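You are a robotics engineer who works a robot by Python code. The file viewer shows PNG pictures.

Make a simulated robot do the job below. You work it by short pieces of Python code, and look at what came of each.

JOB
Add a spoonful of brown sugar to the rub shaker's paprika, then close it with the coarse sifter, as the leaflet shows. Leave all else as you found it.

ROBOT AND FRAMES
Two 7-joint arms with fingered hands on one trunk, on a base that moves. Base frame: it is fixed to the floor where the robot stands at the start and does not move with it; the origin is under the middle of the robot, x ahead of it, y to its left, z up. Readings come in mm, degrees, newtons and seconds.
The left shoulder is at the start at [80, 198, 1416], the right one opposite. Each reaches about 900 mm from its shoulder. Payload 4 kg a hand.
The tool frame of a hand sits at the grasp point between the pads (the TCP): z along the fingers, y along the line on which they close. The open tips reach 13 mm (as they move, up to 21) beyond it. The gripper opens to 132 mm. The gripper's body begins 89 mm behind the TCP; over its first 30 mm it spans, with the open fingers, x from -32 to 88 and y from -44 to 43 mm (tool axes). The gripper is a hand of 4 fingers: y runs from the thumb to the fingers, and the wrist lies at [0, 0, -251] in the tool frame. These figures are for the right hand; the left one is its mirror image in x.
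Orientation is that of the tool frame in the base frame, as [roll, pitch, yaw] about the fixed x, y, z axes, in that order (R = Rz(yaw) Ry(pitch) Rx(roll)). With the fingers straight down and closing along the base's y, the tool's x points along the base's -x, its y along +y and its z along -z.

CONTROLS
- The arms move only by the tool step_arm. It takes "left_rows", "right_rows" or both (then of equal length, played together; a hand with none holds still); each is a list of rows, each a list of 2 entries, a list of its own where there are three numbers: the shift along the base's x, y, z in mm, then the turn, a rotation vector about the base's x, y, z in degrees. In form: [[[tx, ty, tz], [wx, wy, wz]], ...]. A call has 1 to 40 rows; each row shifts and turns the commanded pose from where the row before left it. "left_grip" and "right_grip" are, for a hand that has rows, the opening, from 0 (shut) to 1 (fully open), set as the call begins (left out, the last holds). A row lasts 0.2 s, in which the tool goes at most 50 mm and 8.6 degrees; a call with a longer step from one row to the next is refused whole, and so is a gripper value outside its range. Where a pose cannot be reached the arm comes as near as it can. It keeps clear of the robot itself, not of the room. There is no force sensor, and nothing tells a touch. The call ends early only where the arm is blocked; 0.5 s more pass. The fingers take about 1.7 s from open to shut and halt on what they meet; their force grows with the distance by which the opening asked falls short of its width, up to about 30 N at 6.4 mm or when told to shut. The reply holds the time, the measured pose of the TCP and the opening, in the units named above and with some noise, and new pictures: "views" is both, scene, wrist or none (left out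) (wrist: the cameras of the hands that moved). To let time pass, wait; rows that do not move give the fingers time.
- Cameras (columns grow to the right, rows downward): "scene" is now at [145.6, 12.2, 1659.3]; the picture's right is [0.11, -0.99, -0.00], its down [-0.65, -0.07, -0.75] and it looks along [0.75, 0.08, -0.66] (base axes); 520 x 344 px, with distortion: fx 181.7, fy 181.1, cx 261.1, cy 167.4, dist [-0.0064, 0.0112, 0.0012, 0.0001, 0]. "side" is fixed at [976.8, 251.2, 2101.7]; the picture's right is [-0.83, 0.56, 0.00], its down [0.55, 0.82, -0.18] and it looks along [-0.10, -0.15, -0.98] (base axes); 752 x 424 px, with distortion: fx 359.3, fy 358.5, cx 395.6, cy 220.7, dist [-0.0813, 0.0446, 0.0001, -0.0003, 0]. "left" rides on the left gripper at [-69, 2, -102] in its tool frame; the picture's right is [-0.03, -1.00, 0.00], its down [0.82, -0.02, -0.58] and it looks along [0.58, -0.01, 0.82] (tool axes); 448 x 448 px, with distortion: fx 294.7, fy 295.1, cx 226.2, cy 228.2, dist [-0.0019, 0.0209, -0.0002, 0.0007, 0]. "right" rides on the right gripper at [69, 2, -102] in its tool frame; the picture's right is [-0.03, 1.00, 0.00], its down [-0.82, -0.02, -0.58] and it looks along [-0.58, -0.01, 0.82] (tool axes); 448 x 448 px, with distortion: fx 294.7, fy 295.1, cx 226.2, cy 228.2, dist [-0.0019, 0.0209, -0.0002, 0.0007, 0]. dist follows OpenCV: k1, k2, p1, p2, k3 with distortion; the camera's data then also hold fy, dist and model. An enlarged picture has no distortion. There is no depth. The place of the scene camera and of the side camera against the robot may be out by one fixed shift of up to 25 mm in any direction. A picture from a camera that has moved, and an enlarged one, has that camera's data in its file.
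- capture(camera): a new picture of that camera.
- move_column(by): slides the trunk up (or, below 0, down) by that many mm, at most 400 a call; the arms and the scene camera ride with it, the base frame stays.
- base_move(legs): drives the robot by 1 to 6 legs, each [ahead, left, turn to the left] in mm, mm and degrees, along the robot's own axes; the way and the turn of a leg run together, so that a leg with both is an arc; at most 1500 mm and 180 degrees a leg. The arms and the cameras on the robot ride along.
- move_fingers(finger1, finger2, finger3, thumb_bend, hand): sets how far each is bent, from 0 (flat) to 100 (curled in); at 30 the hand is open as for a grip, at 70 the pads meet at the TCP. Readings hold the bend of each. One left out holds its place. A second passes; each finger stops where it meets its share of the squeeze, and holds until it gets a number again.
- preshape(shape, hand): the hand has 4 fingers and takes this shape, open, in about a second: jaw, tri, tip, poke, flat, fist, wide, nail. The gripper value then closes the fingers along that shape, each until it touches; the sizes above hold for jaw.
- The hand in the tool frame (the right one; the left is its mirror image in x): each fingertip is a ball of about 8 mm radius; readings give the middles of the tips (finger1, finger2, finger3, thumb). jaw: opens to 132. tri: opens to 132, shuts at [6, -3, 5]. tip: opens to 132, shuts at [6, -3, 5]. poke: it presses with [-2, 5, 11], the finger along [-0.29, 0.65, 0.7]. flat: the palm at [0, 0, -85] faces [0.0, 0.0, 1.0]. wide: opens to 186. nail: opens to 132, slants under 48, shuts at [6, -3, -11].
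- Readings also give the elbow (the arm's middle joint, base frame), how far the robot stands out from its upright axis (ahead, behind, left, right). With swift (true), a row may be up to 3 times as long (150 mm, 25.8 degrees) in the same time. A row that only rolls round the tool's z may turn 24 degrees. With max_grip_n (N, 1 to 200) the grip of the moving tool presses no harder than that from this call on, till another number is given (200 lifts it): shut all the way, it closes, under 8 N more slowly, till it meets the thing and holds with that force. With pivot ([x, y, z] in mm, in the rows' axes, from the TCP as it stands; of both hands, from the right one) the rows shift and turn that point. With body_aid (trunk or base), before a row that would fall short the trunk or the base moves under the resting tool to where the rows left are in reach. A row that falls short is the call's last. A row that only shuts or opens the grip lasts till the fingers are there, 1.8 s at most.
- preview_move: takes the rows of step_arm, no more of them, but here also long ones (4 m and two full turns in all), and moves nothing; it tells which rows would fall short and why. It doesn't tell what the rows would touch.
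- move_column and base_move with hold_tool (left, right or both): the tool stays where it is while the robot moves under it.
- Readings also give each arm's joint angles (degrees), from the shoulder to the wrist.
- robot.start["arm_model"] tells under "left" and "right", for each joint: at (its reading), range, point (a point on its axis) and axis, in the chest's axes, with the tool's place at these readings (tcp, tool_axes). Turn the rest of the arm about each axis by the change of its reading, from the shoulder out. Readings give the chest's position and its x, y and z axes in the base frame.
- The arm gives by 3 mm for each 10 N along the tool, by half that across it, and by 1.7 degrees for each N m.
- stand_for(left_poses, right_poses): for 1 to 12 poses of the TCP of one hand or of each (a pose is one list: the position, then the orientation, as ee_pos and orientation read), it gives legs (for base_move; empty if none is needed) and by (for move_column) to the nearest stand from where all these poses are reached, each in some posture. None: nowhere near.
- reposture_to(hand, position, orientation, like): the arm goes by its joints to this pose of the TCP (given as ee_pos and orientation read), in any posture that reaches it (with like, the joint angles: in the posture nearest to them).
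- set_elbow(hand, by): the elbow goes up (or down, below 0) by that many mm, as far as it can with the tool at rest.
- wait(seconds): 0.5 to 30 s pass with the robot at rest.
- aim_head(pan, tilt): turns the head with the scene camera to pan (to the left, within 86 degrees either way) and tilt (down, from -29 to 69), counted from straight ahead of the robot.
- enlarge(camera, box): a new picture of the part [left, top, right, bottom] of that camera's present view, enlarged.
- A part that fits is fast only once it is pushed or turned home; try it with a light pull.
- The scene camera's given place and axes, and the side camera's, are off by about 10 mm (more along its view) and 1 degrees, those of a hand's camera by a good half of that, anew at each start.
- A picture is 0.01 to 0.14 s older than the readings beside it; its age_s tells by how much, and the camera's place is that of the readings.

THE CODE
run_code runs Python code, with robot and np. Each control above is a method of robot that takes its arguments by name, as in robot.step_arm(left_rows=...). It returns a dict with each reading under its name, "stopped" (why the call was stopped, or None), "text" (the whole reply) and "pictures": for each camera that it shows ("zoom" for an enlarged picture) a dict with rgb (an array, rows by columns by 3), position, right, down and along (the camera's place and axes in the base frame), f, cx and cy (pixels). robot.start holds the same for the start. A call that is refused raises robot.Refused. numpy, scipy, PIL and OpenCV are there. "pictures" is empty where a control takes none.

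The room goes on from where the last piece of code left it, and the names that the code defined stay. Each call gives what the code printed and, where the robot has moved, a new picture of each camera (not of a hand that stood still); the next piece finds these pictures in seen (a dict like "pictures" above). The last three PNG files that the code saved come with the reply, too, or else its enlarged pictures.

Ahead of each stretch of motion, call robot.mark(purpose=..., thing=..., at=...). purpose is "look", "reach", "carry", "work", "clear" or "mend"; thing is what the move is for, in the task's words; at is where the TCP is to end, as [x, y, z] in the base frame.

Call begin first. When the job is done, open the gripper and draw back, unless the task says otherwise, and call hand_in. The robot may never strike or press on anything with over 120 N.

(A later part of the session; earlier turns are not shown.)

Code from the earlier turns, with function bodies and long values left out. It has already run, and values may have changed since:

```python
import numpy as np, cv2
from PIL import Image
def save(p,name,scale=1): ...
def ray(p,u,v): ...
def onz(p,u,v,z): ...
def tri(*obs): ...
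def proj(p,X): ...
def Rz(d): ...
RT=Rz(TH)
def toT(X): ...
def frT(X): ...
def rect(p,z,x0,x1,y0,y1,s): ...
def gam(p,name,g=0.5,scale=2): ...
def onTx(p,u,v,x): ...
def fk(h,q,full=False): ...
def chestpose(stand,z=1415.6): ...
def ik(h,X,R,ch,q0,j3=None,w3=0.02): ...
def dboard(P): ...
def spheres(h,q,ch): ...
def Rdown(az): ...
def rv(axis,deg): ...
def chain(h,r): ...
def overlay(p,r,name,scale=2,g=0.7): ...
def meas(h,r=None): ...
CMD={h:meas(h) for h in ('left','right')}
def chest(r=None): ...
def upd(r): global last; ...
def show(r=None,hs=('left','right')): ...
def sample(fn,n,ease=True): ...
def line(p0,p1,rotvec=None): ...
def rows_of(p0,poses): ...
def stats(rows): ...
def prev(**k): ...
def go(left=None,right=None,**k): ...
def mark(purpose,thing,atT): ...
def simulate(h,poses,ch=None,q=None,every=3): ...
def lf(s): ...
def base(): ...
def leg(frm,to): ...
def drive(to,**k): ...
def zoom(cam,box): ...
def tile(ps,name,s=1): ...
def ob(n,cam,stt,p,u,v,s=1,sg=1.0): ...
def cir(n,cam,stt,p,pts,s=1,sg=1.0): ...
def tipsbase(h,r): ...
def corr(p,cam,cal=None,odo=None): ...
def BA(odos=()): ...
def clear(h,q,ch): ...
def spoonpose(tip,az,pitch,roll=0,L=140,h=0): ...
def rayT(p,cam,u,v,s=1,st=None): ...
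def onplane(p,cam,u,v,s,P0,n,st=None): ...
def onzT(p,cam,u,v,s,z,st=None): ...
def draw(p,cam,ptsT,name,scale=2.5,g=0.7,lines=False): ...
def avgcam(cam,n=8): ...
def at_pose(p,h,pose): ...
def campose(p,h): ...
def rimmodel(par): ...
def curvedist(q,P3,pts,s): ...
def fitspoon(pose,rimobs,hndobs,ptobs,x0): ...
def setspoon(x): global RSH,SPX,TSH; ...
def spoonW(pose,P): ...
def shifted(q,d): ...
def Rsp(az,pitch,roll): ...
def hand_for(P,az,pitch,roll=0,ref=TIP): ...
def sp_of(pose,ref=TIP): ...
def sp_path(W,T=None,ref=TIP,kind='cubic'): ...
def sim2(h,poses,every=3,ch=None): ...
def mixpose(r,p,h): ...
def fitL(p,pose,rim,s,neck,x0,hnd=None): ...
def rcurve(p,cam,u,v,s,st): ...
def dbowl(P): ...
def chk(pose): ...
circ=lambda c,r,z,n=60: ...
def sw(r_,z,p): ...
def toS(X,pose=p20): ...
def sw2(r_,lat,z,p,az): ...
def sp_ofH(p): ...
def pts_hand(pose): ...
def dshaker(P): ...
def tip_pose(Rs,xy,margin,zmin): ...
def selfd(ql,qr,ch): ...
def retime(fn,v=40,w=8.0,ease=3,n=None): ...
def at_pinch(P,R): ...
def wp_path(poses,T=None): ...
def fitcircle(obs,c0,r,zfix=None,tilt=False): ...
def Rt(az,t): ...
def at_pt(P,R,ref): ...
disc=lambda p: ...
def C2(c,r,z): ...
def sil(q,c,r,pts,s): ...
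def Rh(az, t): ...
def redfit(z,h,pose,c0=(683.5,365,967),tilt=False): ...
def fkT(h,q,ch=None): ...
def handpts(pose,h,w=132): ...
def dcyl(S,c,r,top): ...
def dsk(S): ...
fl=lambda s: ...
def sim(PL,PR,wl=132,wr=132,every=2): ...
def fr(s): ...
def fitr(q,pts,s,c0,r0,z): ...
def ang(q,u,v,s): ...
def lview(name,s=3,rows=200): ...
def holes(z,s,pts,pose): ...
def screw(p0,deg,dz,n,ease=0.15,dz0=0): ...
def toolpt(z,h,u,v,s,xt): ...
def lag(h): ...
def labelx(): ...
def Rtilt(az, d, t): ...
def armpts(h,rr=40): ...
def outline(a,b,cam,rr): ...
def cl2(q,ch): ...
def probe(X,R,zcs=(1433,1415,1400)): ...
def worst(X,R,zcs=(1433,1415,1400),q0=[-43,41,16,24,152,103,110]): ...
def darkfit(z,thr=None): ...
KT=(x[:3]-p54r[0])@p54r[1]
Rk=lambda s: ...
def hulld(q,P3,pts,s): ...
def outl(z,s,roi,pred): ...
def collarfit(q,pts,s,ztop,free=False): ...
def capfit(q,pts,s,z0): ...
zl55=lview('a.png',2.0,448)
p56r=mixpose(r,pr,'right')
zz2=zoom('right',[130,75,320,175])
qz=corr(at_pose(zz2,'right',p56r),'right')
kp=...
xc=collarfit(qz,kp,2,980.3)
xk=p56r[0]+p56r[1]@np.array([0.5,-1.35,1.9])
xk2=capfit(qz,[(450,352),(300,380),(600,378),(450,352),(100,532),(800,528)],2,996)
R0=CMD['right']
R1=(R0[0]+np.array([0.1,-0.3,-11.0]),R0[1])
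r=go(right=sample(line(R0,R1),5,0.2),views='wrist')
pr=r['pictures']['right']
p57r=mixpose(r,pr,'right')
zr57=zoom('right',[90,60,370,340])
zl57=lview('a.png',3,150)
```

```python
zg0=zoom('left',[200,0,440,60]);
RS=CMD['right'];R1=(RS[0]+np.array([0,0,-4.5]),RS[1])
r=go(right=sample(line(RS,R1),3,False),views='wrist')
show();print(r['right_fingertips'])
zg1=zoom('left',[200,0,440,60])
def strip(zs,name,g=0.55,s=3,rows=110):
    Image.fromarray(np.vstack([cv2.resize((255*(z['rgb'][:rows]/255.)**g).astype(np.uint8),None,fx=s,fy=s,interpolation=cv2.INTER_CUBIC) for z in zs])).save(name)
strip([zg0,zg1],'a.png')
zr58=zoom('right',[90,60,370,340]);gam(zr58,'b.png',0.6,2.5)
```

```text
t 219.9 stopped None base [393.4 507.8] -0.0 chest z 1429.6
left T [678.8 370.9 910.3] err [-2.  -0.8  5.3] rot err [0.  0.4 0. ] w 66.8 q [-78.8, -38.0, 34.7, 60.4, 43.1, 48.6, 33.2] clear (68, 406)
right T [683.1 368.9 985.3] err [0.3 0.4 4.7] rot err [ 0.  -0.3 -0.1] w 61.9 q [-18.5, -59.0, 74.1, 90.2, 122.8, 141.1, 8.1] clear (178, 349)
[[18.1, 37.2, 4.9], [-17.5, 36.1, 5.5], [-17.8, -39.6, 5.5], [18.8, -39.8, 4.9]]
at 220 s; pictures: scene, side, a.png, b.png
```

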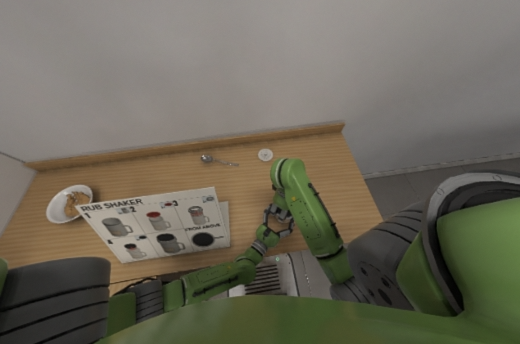

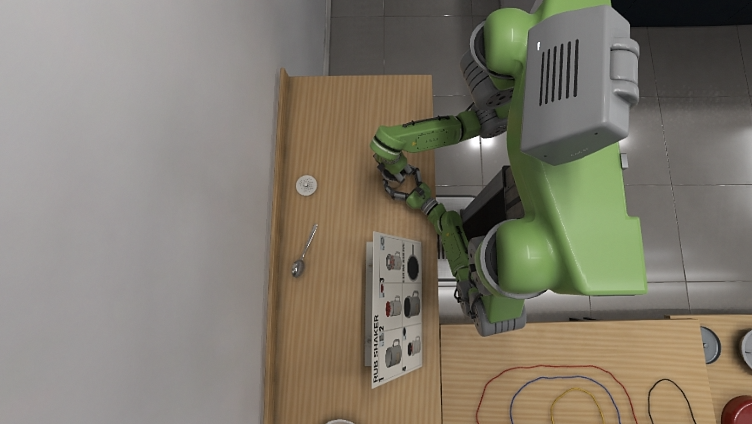

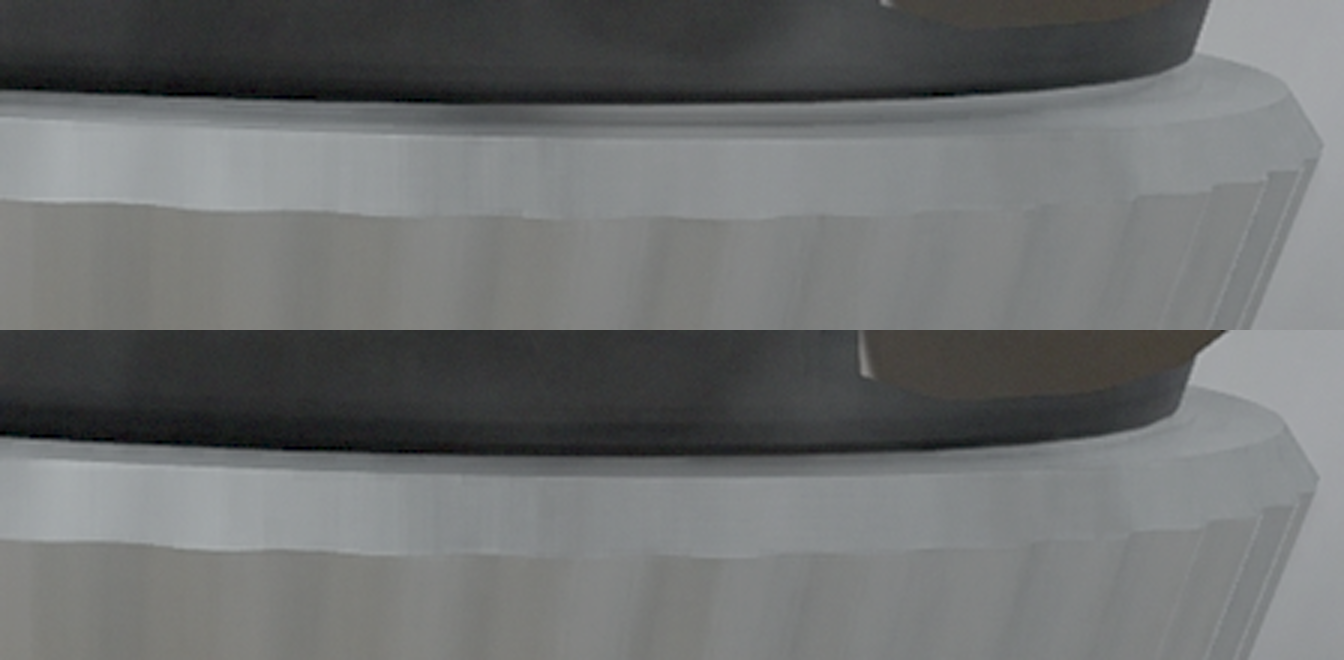

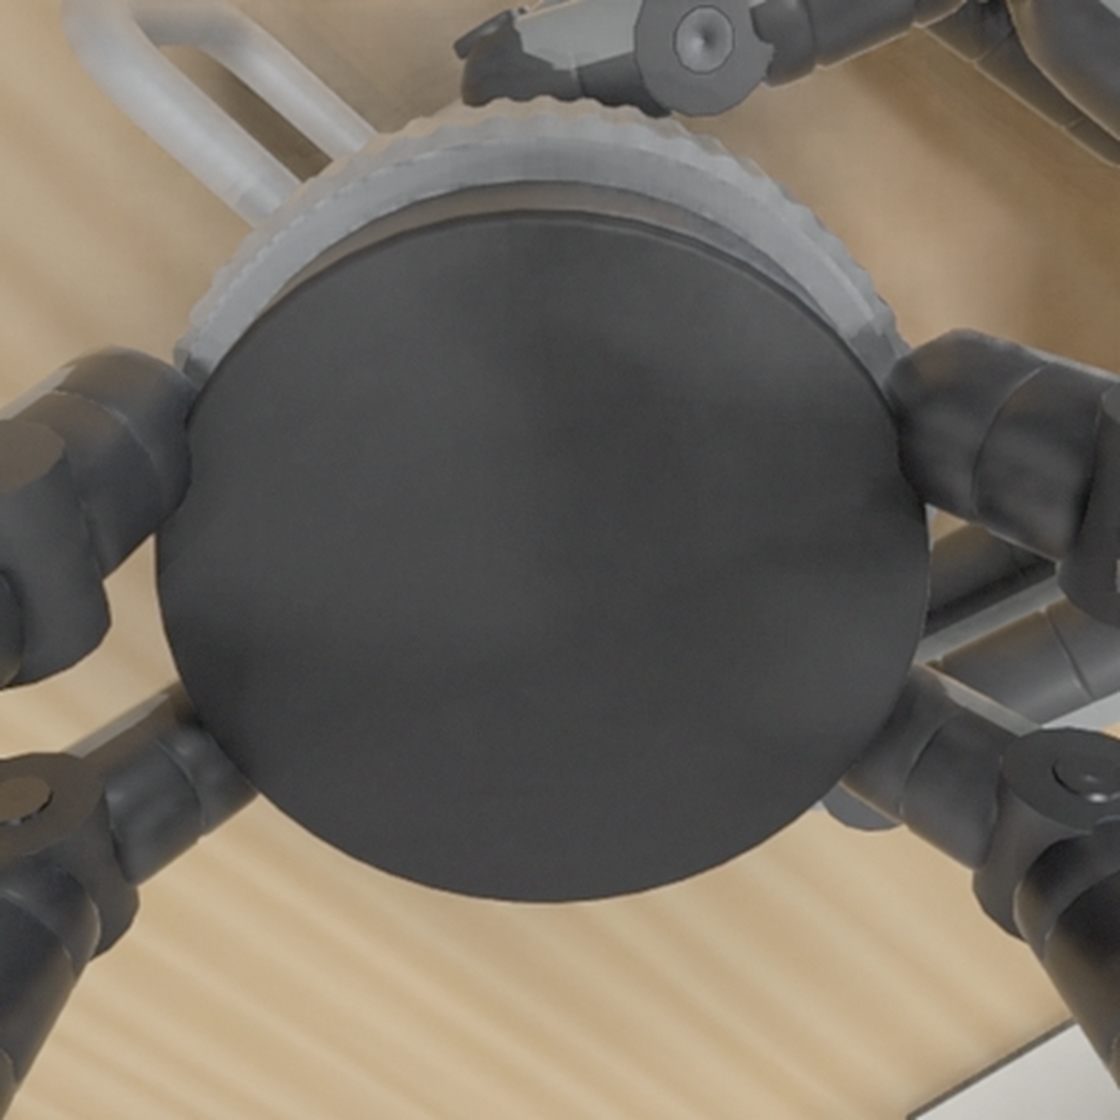

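```python
R2=(RS[0]+np.array([0,0,2.5]),RS[1])
r=go(right=sample(line(CMD['right'],R2),4,False),views='wrist')
show();print(r['right_fingertips'])
zg2=zoom('left',[200,0,440,60])
strip([zg0,zg1,zg2],'a.png')
zl59=lview('b.png',2.0,448)
```

```text
t 221.2 stopped None base [393.4 507.8] -0.0 chest z 1429.5
left T [679.  370.1 911. ] err [-1.8 -1.6  6. ] rot err [ 0.   0.2 -0.2] w 66.8 q [-78.8, -38.2, 35.0, 60.6, 43.3, 48.6, 32.9] clear (69, 405)
right T [682.8 370.4 989.1] err [0.  1.9 1.5] rot err [-0.1  0.  -0.2] w 61.9 q [-18.5, -59.4, 75.2, 89.7, 122.0, 142.1, 7.3] clear (178, 348)
[[18.1, 37.2, 4.9], [-17.5, 36.1, 5.5], [-17.8, -39.6, 5.5], [18.8, -39.8, 4.9]]
at 221 s; pictures: scene, right, side, a.png, b.png
```

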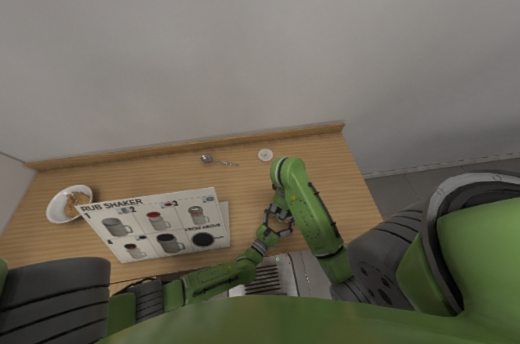

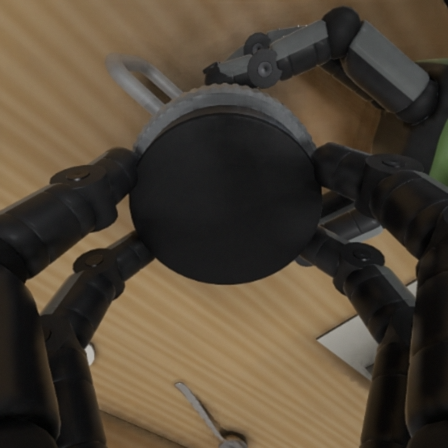

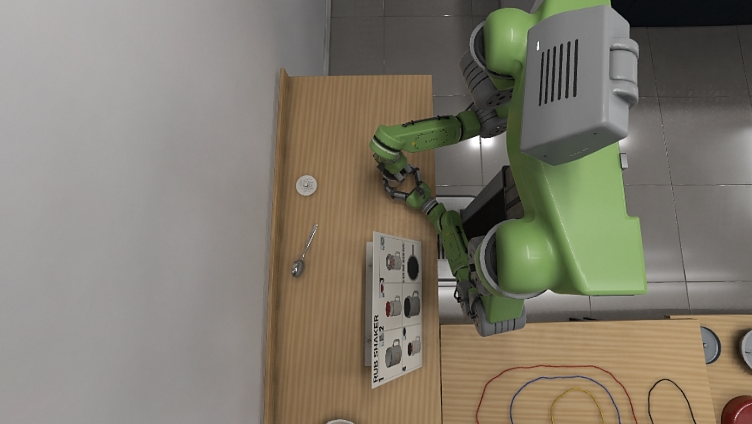

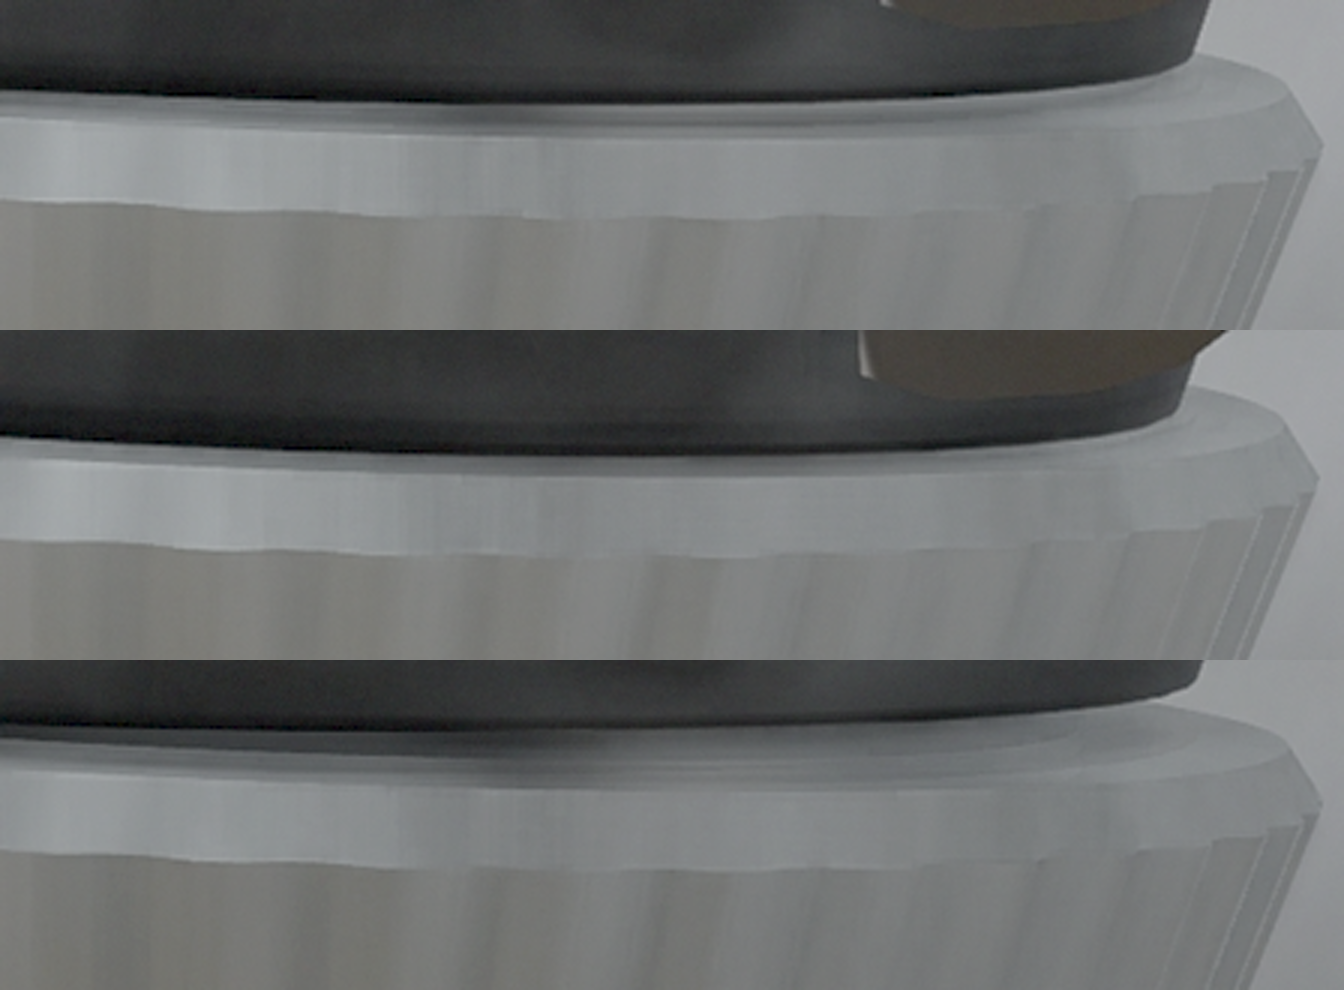

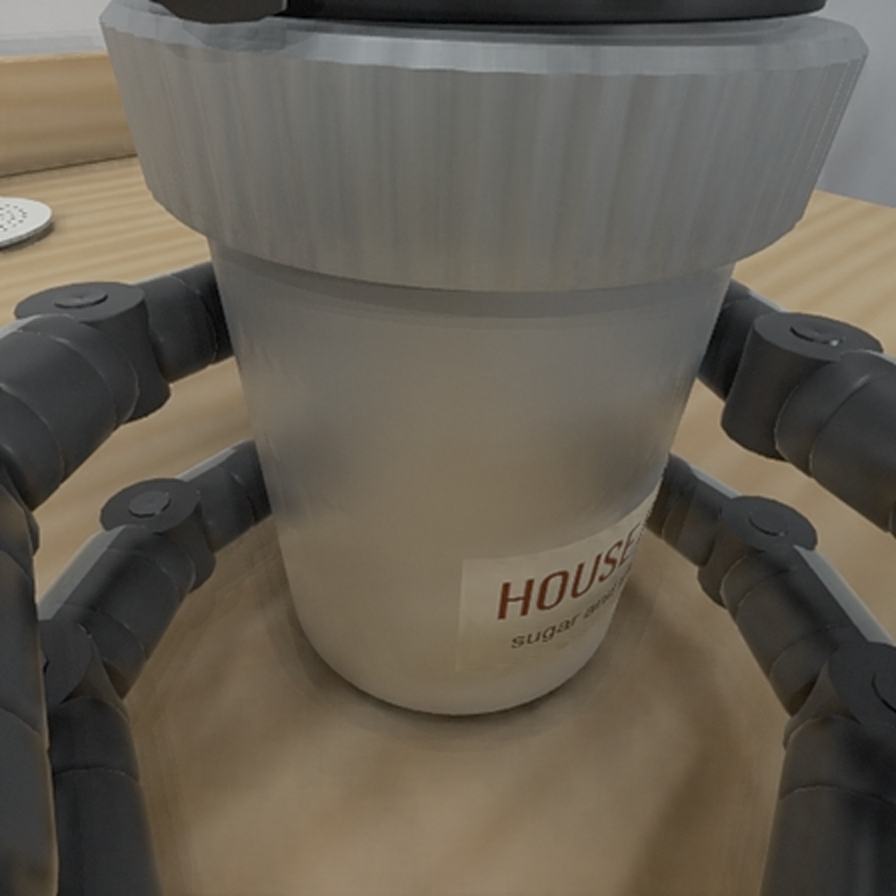

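```python
zr59=zoom('right',[90,60,370,340])
def ecc(a,b,box,mode=cv2.MOTION_AFFINE):
    ga=cv2.GaussianBlur(cv2.cvtColor(a['rgb'],cv2.COLOR_RGB2GRAY).astype(np.float32),(0,0),1.2);gb=cv2.GaussianBlur(cv2.cvtColor(b['rgb'],cv2.COLOR_RGB2GRAY).astype(np.float32),(0,0),1.2)
    l,t,r_,bt=box;W=np.array([[1,0,l],[0,1,t]],np.float32)
    c,W=cv2.findTransformECC(ga[t:bt,l:r_],gb,W,mode,(3,200,1e-6),None,1)
    ce=np.array([(r_-l)/2,(bt-t)/2,1]);return round(c,3),np.round(W@ce-ce[:2]-[l,t],2).tolist(),np.round([W[0,0],W[1,1]],4).tolist()
for nm,b in(('push',zr58),('pull',zr59)):
    print(nm,'cap far edge',ecc(zr57,b,(130,330,310,372),cv2.MOTION_TRANSLATION),'handle',ecc(zr57,b,(20,5,130,75),cv2.MOTION_TRANSLATION),'left finger',ecc(zr57,b,(180,2,330,40),cv2.MOTION_TRANSLATION),'table',ecc(zr57,b,(100,375,440,446)),'plate',ecc(zr57,b,(360,400,446,446),cv2.MOTION_TRANSLATION))
print('left cam table',ecc(zl55,zl59,(90,375,370,445)),ecc(zl55,zl59,(0,20,45,135),cv2.MOTION_TRANSLATION),'label',ecc(zl55,zl59,(225,260,325,340),cv2.MOTION_TRANSLATION))
print('left cam table',ecc(zl55,zl57,(90,375,370,445)),ecc(zl55,zl57,(0,20,45,135),cv2.MOTION_TRANSLATION),'label',ecc(zl55,zl57,(225,260,325,340),cv2.MOTION_TRANSLATION))
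# expected picture shifts per mm of hand rise
q0=corr(at_pose(zr57,'right',p57r),'right');q1=corr(at_pose(zr57,'right',(p57r[0]+[0,0,1],p57r[1])),'right')
for u,v,zt in((75,40,935),(255,20,930),(270,410,861),(400,425,863),(220,350,984)):
    P=onzT(at_pose(zr57,'right',p57r),'right',u,v,1,zt)[None]@RT.T;print((u,v),proj(q1,P)-proj(q0,P))
gam(zr59,'b.png',0.6,2.5)
```

```text
push cap far edge (1.0, [-0.18, 0.75], [1.0, 1.0]) handle (0.997, [-0.53, -0.97], [1.0, 1.0]) left finger (0.996, [-0.08, -1.12], [1.0, 1.0]) table (1.0, [-0.35, -0.12], [1.0029000043869019, 1.0003000497817993]) plate (1.0, [0.09, 0.01], [1.0, 1.0])
pull cap far edge (1.0, [-0.22, -1.0], [1.0, 1.0]) handle (0.997, [-1.69, -2.13], [1.0, 1.0]) left finger (0.99, [-1.62, -2.17], [1.0, 1.0]) table (0.999, [1.89, -0.34], [0.9799000024795532, 0.9711999893188477]) plate (0.999, [-1.27, -1.69], [1.0, 1.0])
left cam table (0.998, [-0.73, 1.96], [0.9911999702453613, 0.9678999781608582]) (0.983, [-0.26, 0.6], [1.0, 1.0]) label (0.997, [0.11, 0.05], [1.0, 1.0])
left cam table (0.998, [-0.3, 0.24], [0.9986000061035156, 0.9642000198364258]) (0.959, [-0.45, -1.15], [1.0, 1.0]) label (0.997, [0.19, 0.23], [1.0, 1.0])
(75, 40) [[ 0.9 -0.3]]
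(255, 20) [[-0.2 -0.2]]
(270, 410) [[-0.1 -1.1]]
(400, 425) [[-0.5 -1.1]]
(220, 350) [[ 0.  -2.3]]
at 221 s; pictures: b.png
```

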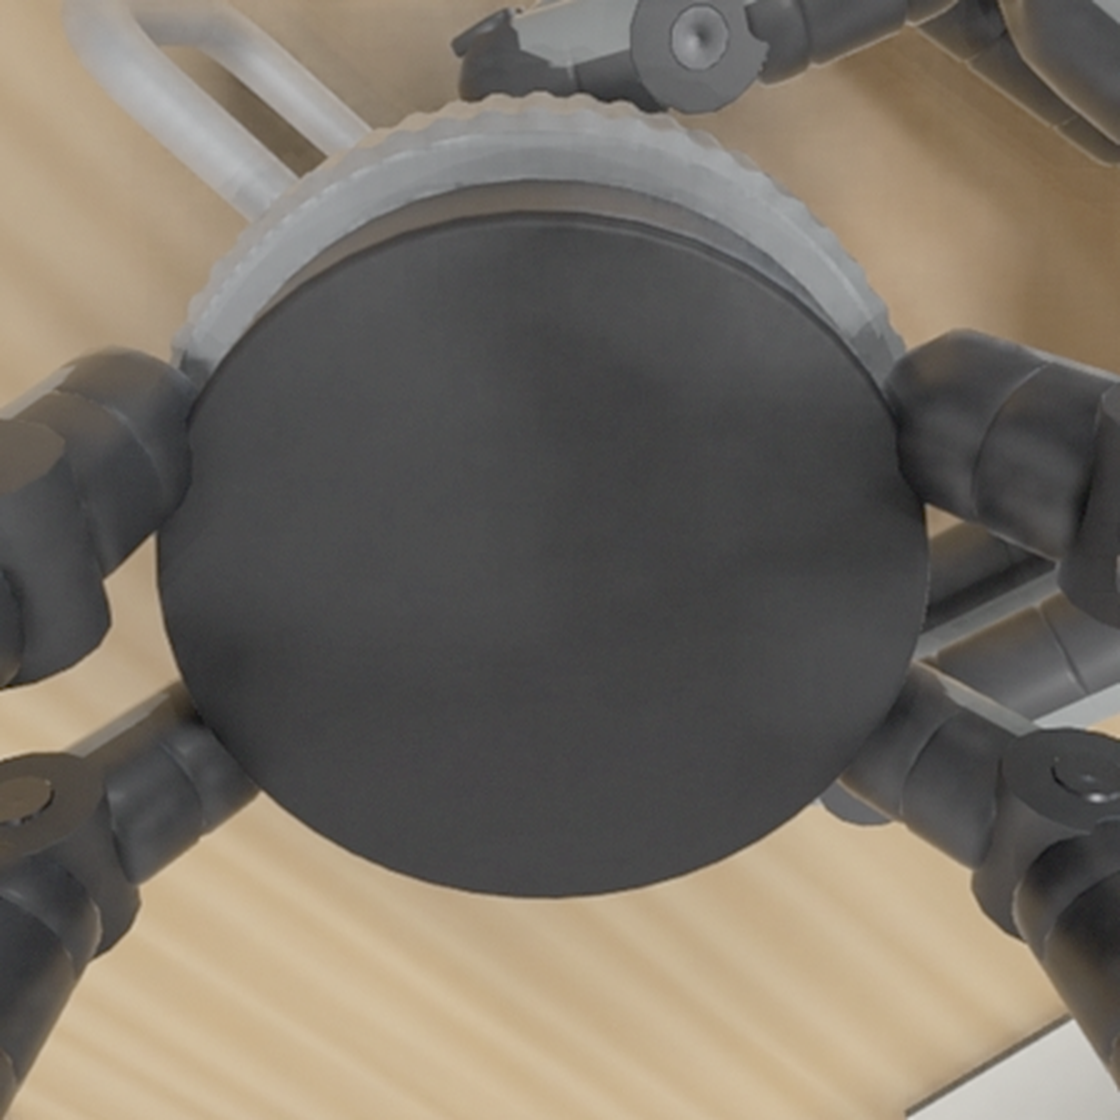

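```python
R1=(RS[0]+np.array([0,0,-9.0]),RS[1])
r=go(right=sample(line(CMD['right'],R1),6,False)+[R1],right_grip=0.0,max_grip_n=25)
show();print(r['right_fingertips'])
zg3=zoom('left',[200,0,440,60]);zr60=zoom('right',[90,60,370,340]);gam(zr60,'b.png',0.6,2.5)
zl60=lview('c.png',3,150)
strip([zg1,zg3],'a.png')
```

```text
t 222.8 stopped None base [393.3 507.8] -0.0 chest z 1429.6
left T [677.7 369.7 908. ] err [-3.1 -2.   3. ] rot err [-0.1  0.3 -0.2] w 66.7 q [-78.5, -37.9, 34.7, 60.4, 43.0, 48.4, 33.5] clear (69, 406)
right T [682.3 368.9 985. ] err [-0.4  0.4  8.9] rot err [ 0.4 -0.5 -0.1] w 60.6 q [-18.1, -58.7, 73.6, 90.5, 123.3, 140.8, 8.0] clear (180, 350)
[[18.1, 37.2, 4.9], [-17.6, 36.3, 3.9], [-18.1, -38.6, 4.1], [19.1, -39.5, 5.3]]
at 223 s; pictures: scene, right, side, b.png, c.png, a.png
```

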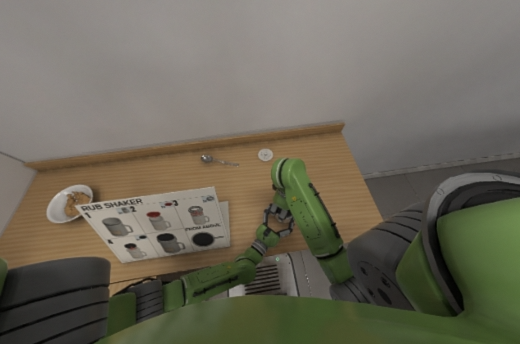

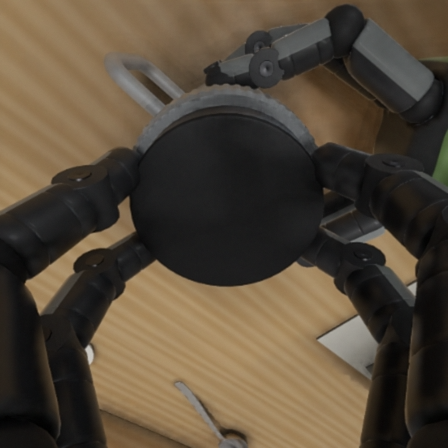

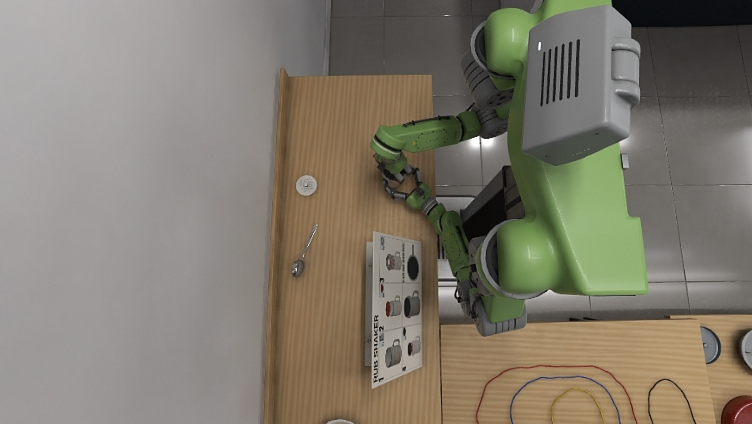

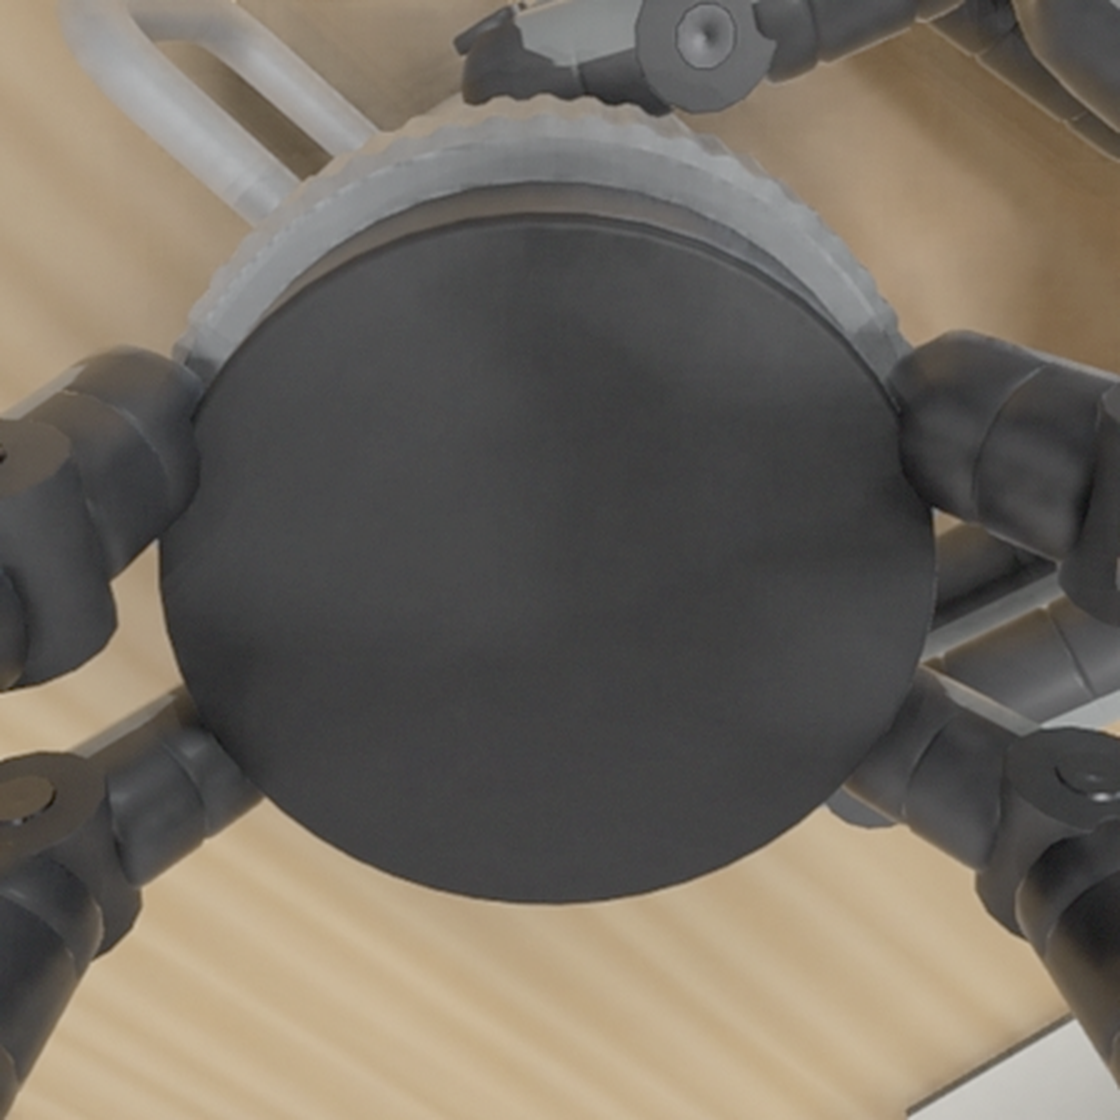

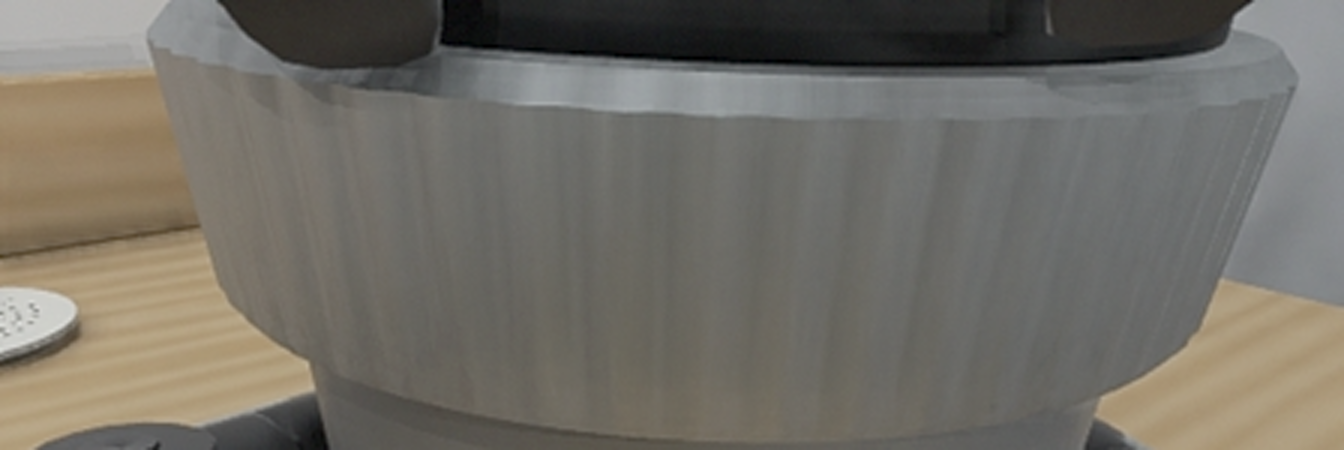

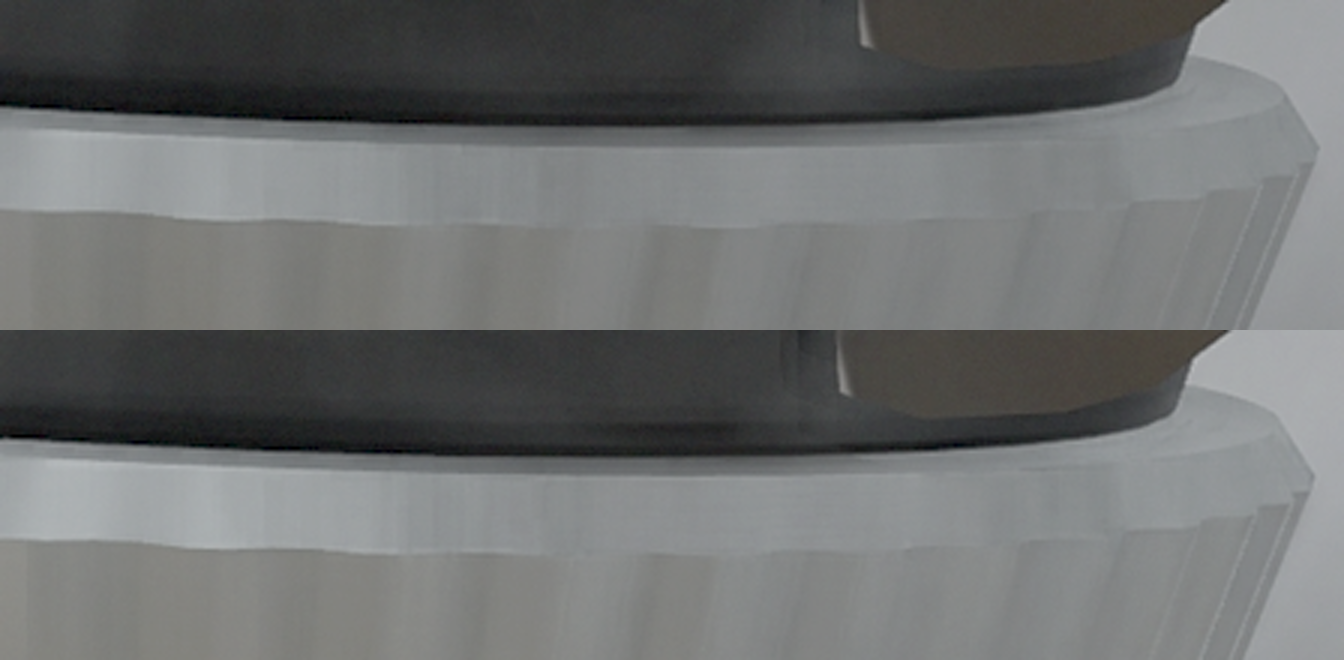

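```python
R2=(RS[0]+np.array([0,0,4.0]),RS[1])
r=go(right=sample(line(CMD['right'],R2),5,False))
show();print(r['right_fingertips'])
zg4=zoom('left',[200,0,440,60]);zr61=zoom('right',[90,60,370,340]);gam(zr61,'b.png',0.6,2.5)
zl61=lview('c.png',3,150)
strip([zg3,zg2,zg4],'a.png')
```

```text
t 224.2 stopped None base [393.4 507.8] -0.0 chest z 1430.5
left T [678.3 368.3 910.7] err [-2.5 -3.4  5.7] rot err [ 0.   0.2 -0.2] w 66.8 q [-78.8, -38.2, 35.0, 60.6, 43.3, 48.6, 32.8] clear (69, 406)
right T [682.7 369.3 989.1] err [-0.1  0.7 -0. ] rot err [-0.1  0.  -0.1] w 60.6 q [-18.5, -59.5, 75.4, 89.8, 121.6, 142.5, 6.9] clear (178, 349)
[[18.1, 37.2, 4.9], [-17.8, 36.2, 5.8], [-18.4, -38.7, 5.4], [19.1, -39.5, 5.3]]
at 224 s; pictures: scene, right, side, b.png, c.png, a.png
```

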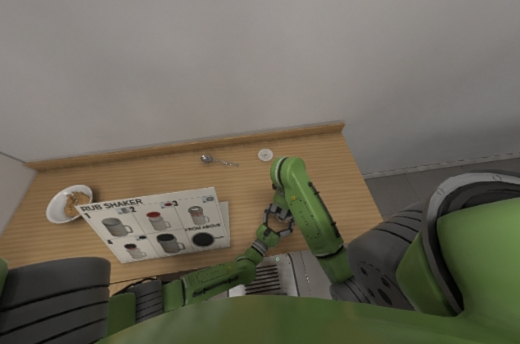

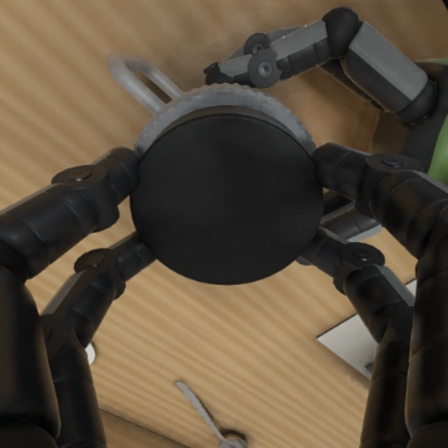

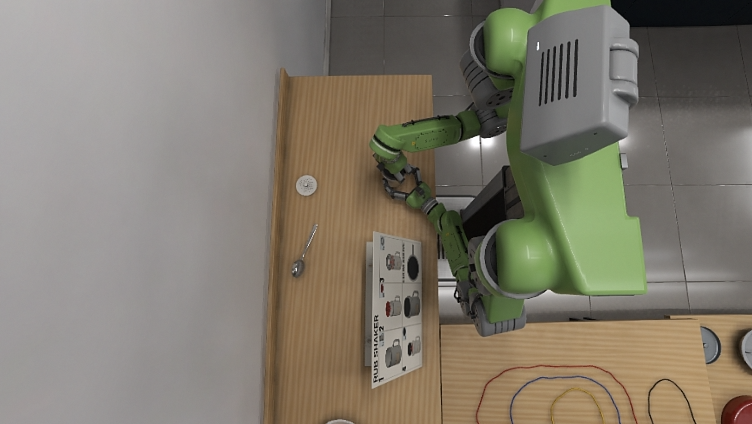

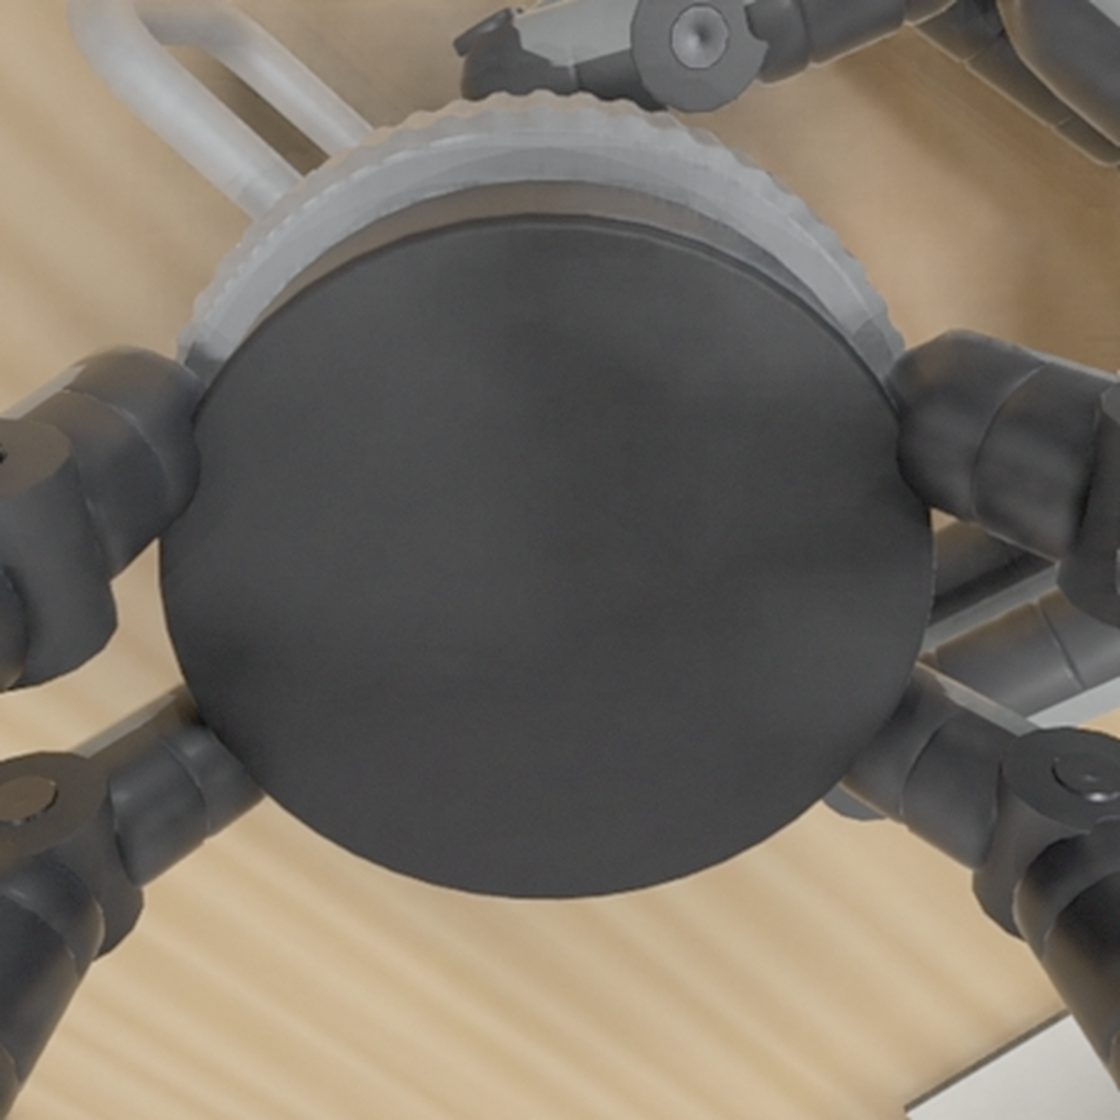

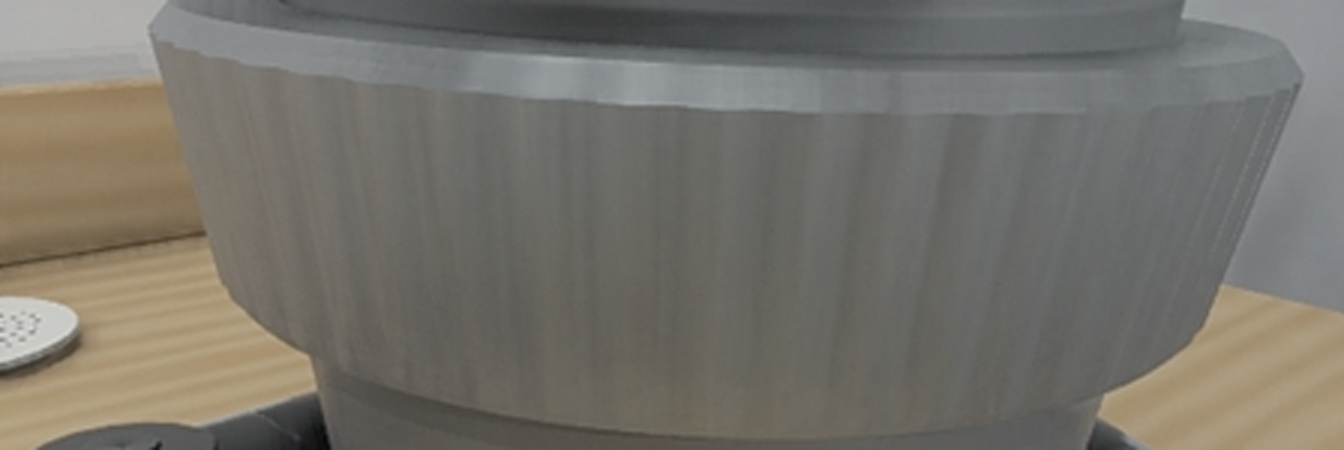

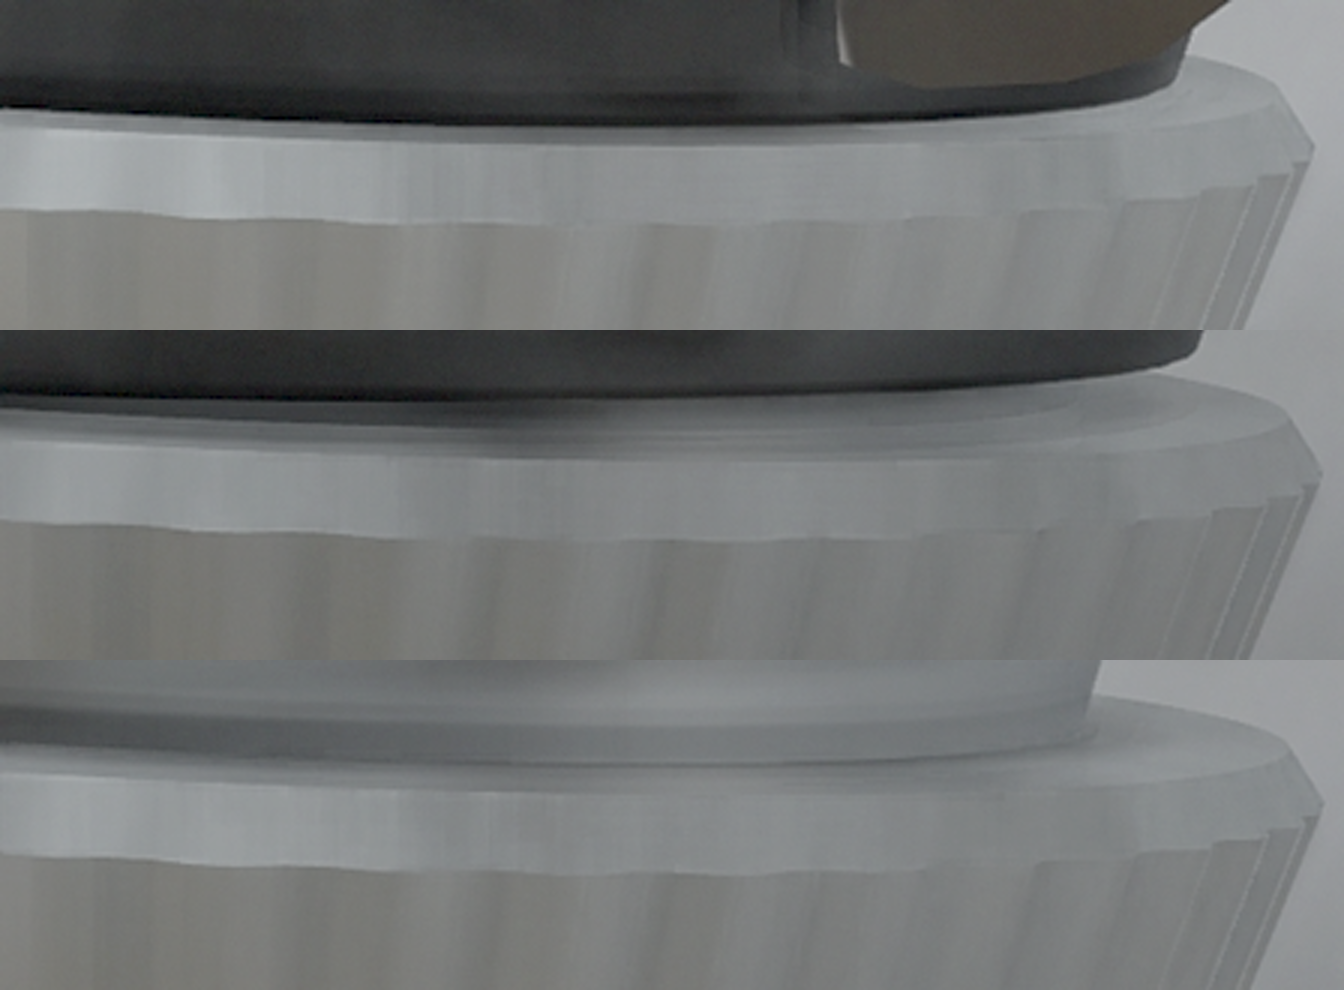

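```python
def twist(p0,deg,dz,n,ease):
    P=p0[0]+p0[1]@KT
    def fn(s):
        R=Rz(-deg*s)@p0[1];return (P+[0,0,dz]-R@KT,R)
    return sample(fn,n,ease)
Rd=(RS[0]+np.array([0,0,-1.5]),RS[1])
r=go(right=sample(line(CMD['right'],Rd),2,False)+twist(Rd,45,0,7,0.15))
print(lag('right'),lag('left'),meas('right')[0]-CMD['right'][0],labelx())
if abs(lag('right')[2])<0.8:
    r=go(right=twist(CMD['right'],55,0,8,0.15));print(lag('right'),lag('left'),meas('right')[0]-CMD['right'][0],labelx())
show()
zg5=zoom('left',[200,0,440,60]);zr62=zoom('right',[90,60,370,340]);gam(zr62,'b.png',0.6,2.5)
zl62=lview('c.png',3,150)
strip([zg3,zg5],'a.png')
```

```text
[-0.2 -0.   0.3] [ 0.1  0.4 -0.3] [-0.1  1.1  3. ] ((108, 118), 0.97)
[-0.3  0.1  0.2] [ 0.1  0.3 -0.5] [1.2 0.1 1.5] ((107, 120), 0.97)
t 228.4 stopped None base [393.4 507.8] -0.0 chest z 1432.4
left T [678.2 370.6 908.1] err [-2.6 -1.1  3.1] rot err [ 0.1  0.3 -0.5] w 66.8 q [-78.7, -37.6, 34.2, 60.0, 42.4, 48.6, 33.8] clear (68, 406)
right T [685.9 367.8 985.1] err [1.2 0.1 1.5] rot err [-0.3  0.1  0.2] w 60.6 q [-10.4, -46.0, 52.9, 105.5, 120.7, 152.5, 93.1] clear (169, 348)
at 228 s; pictures: scene, right, side, b.png, c.png, a.png
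```

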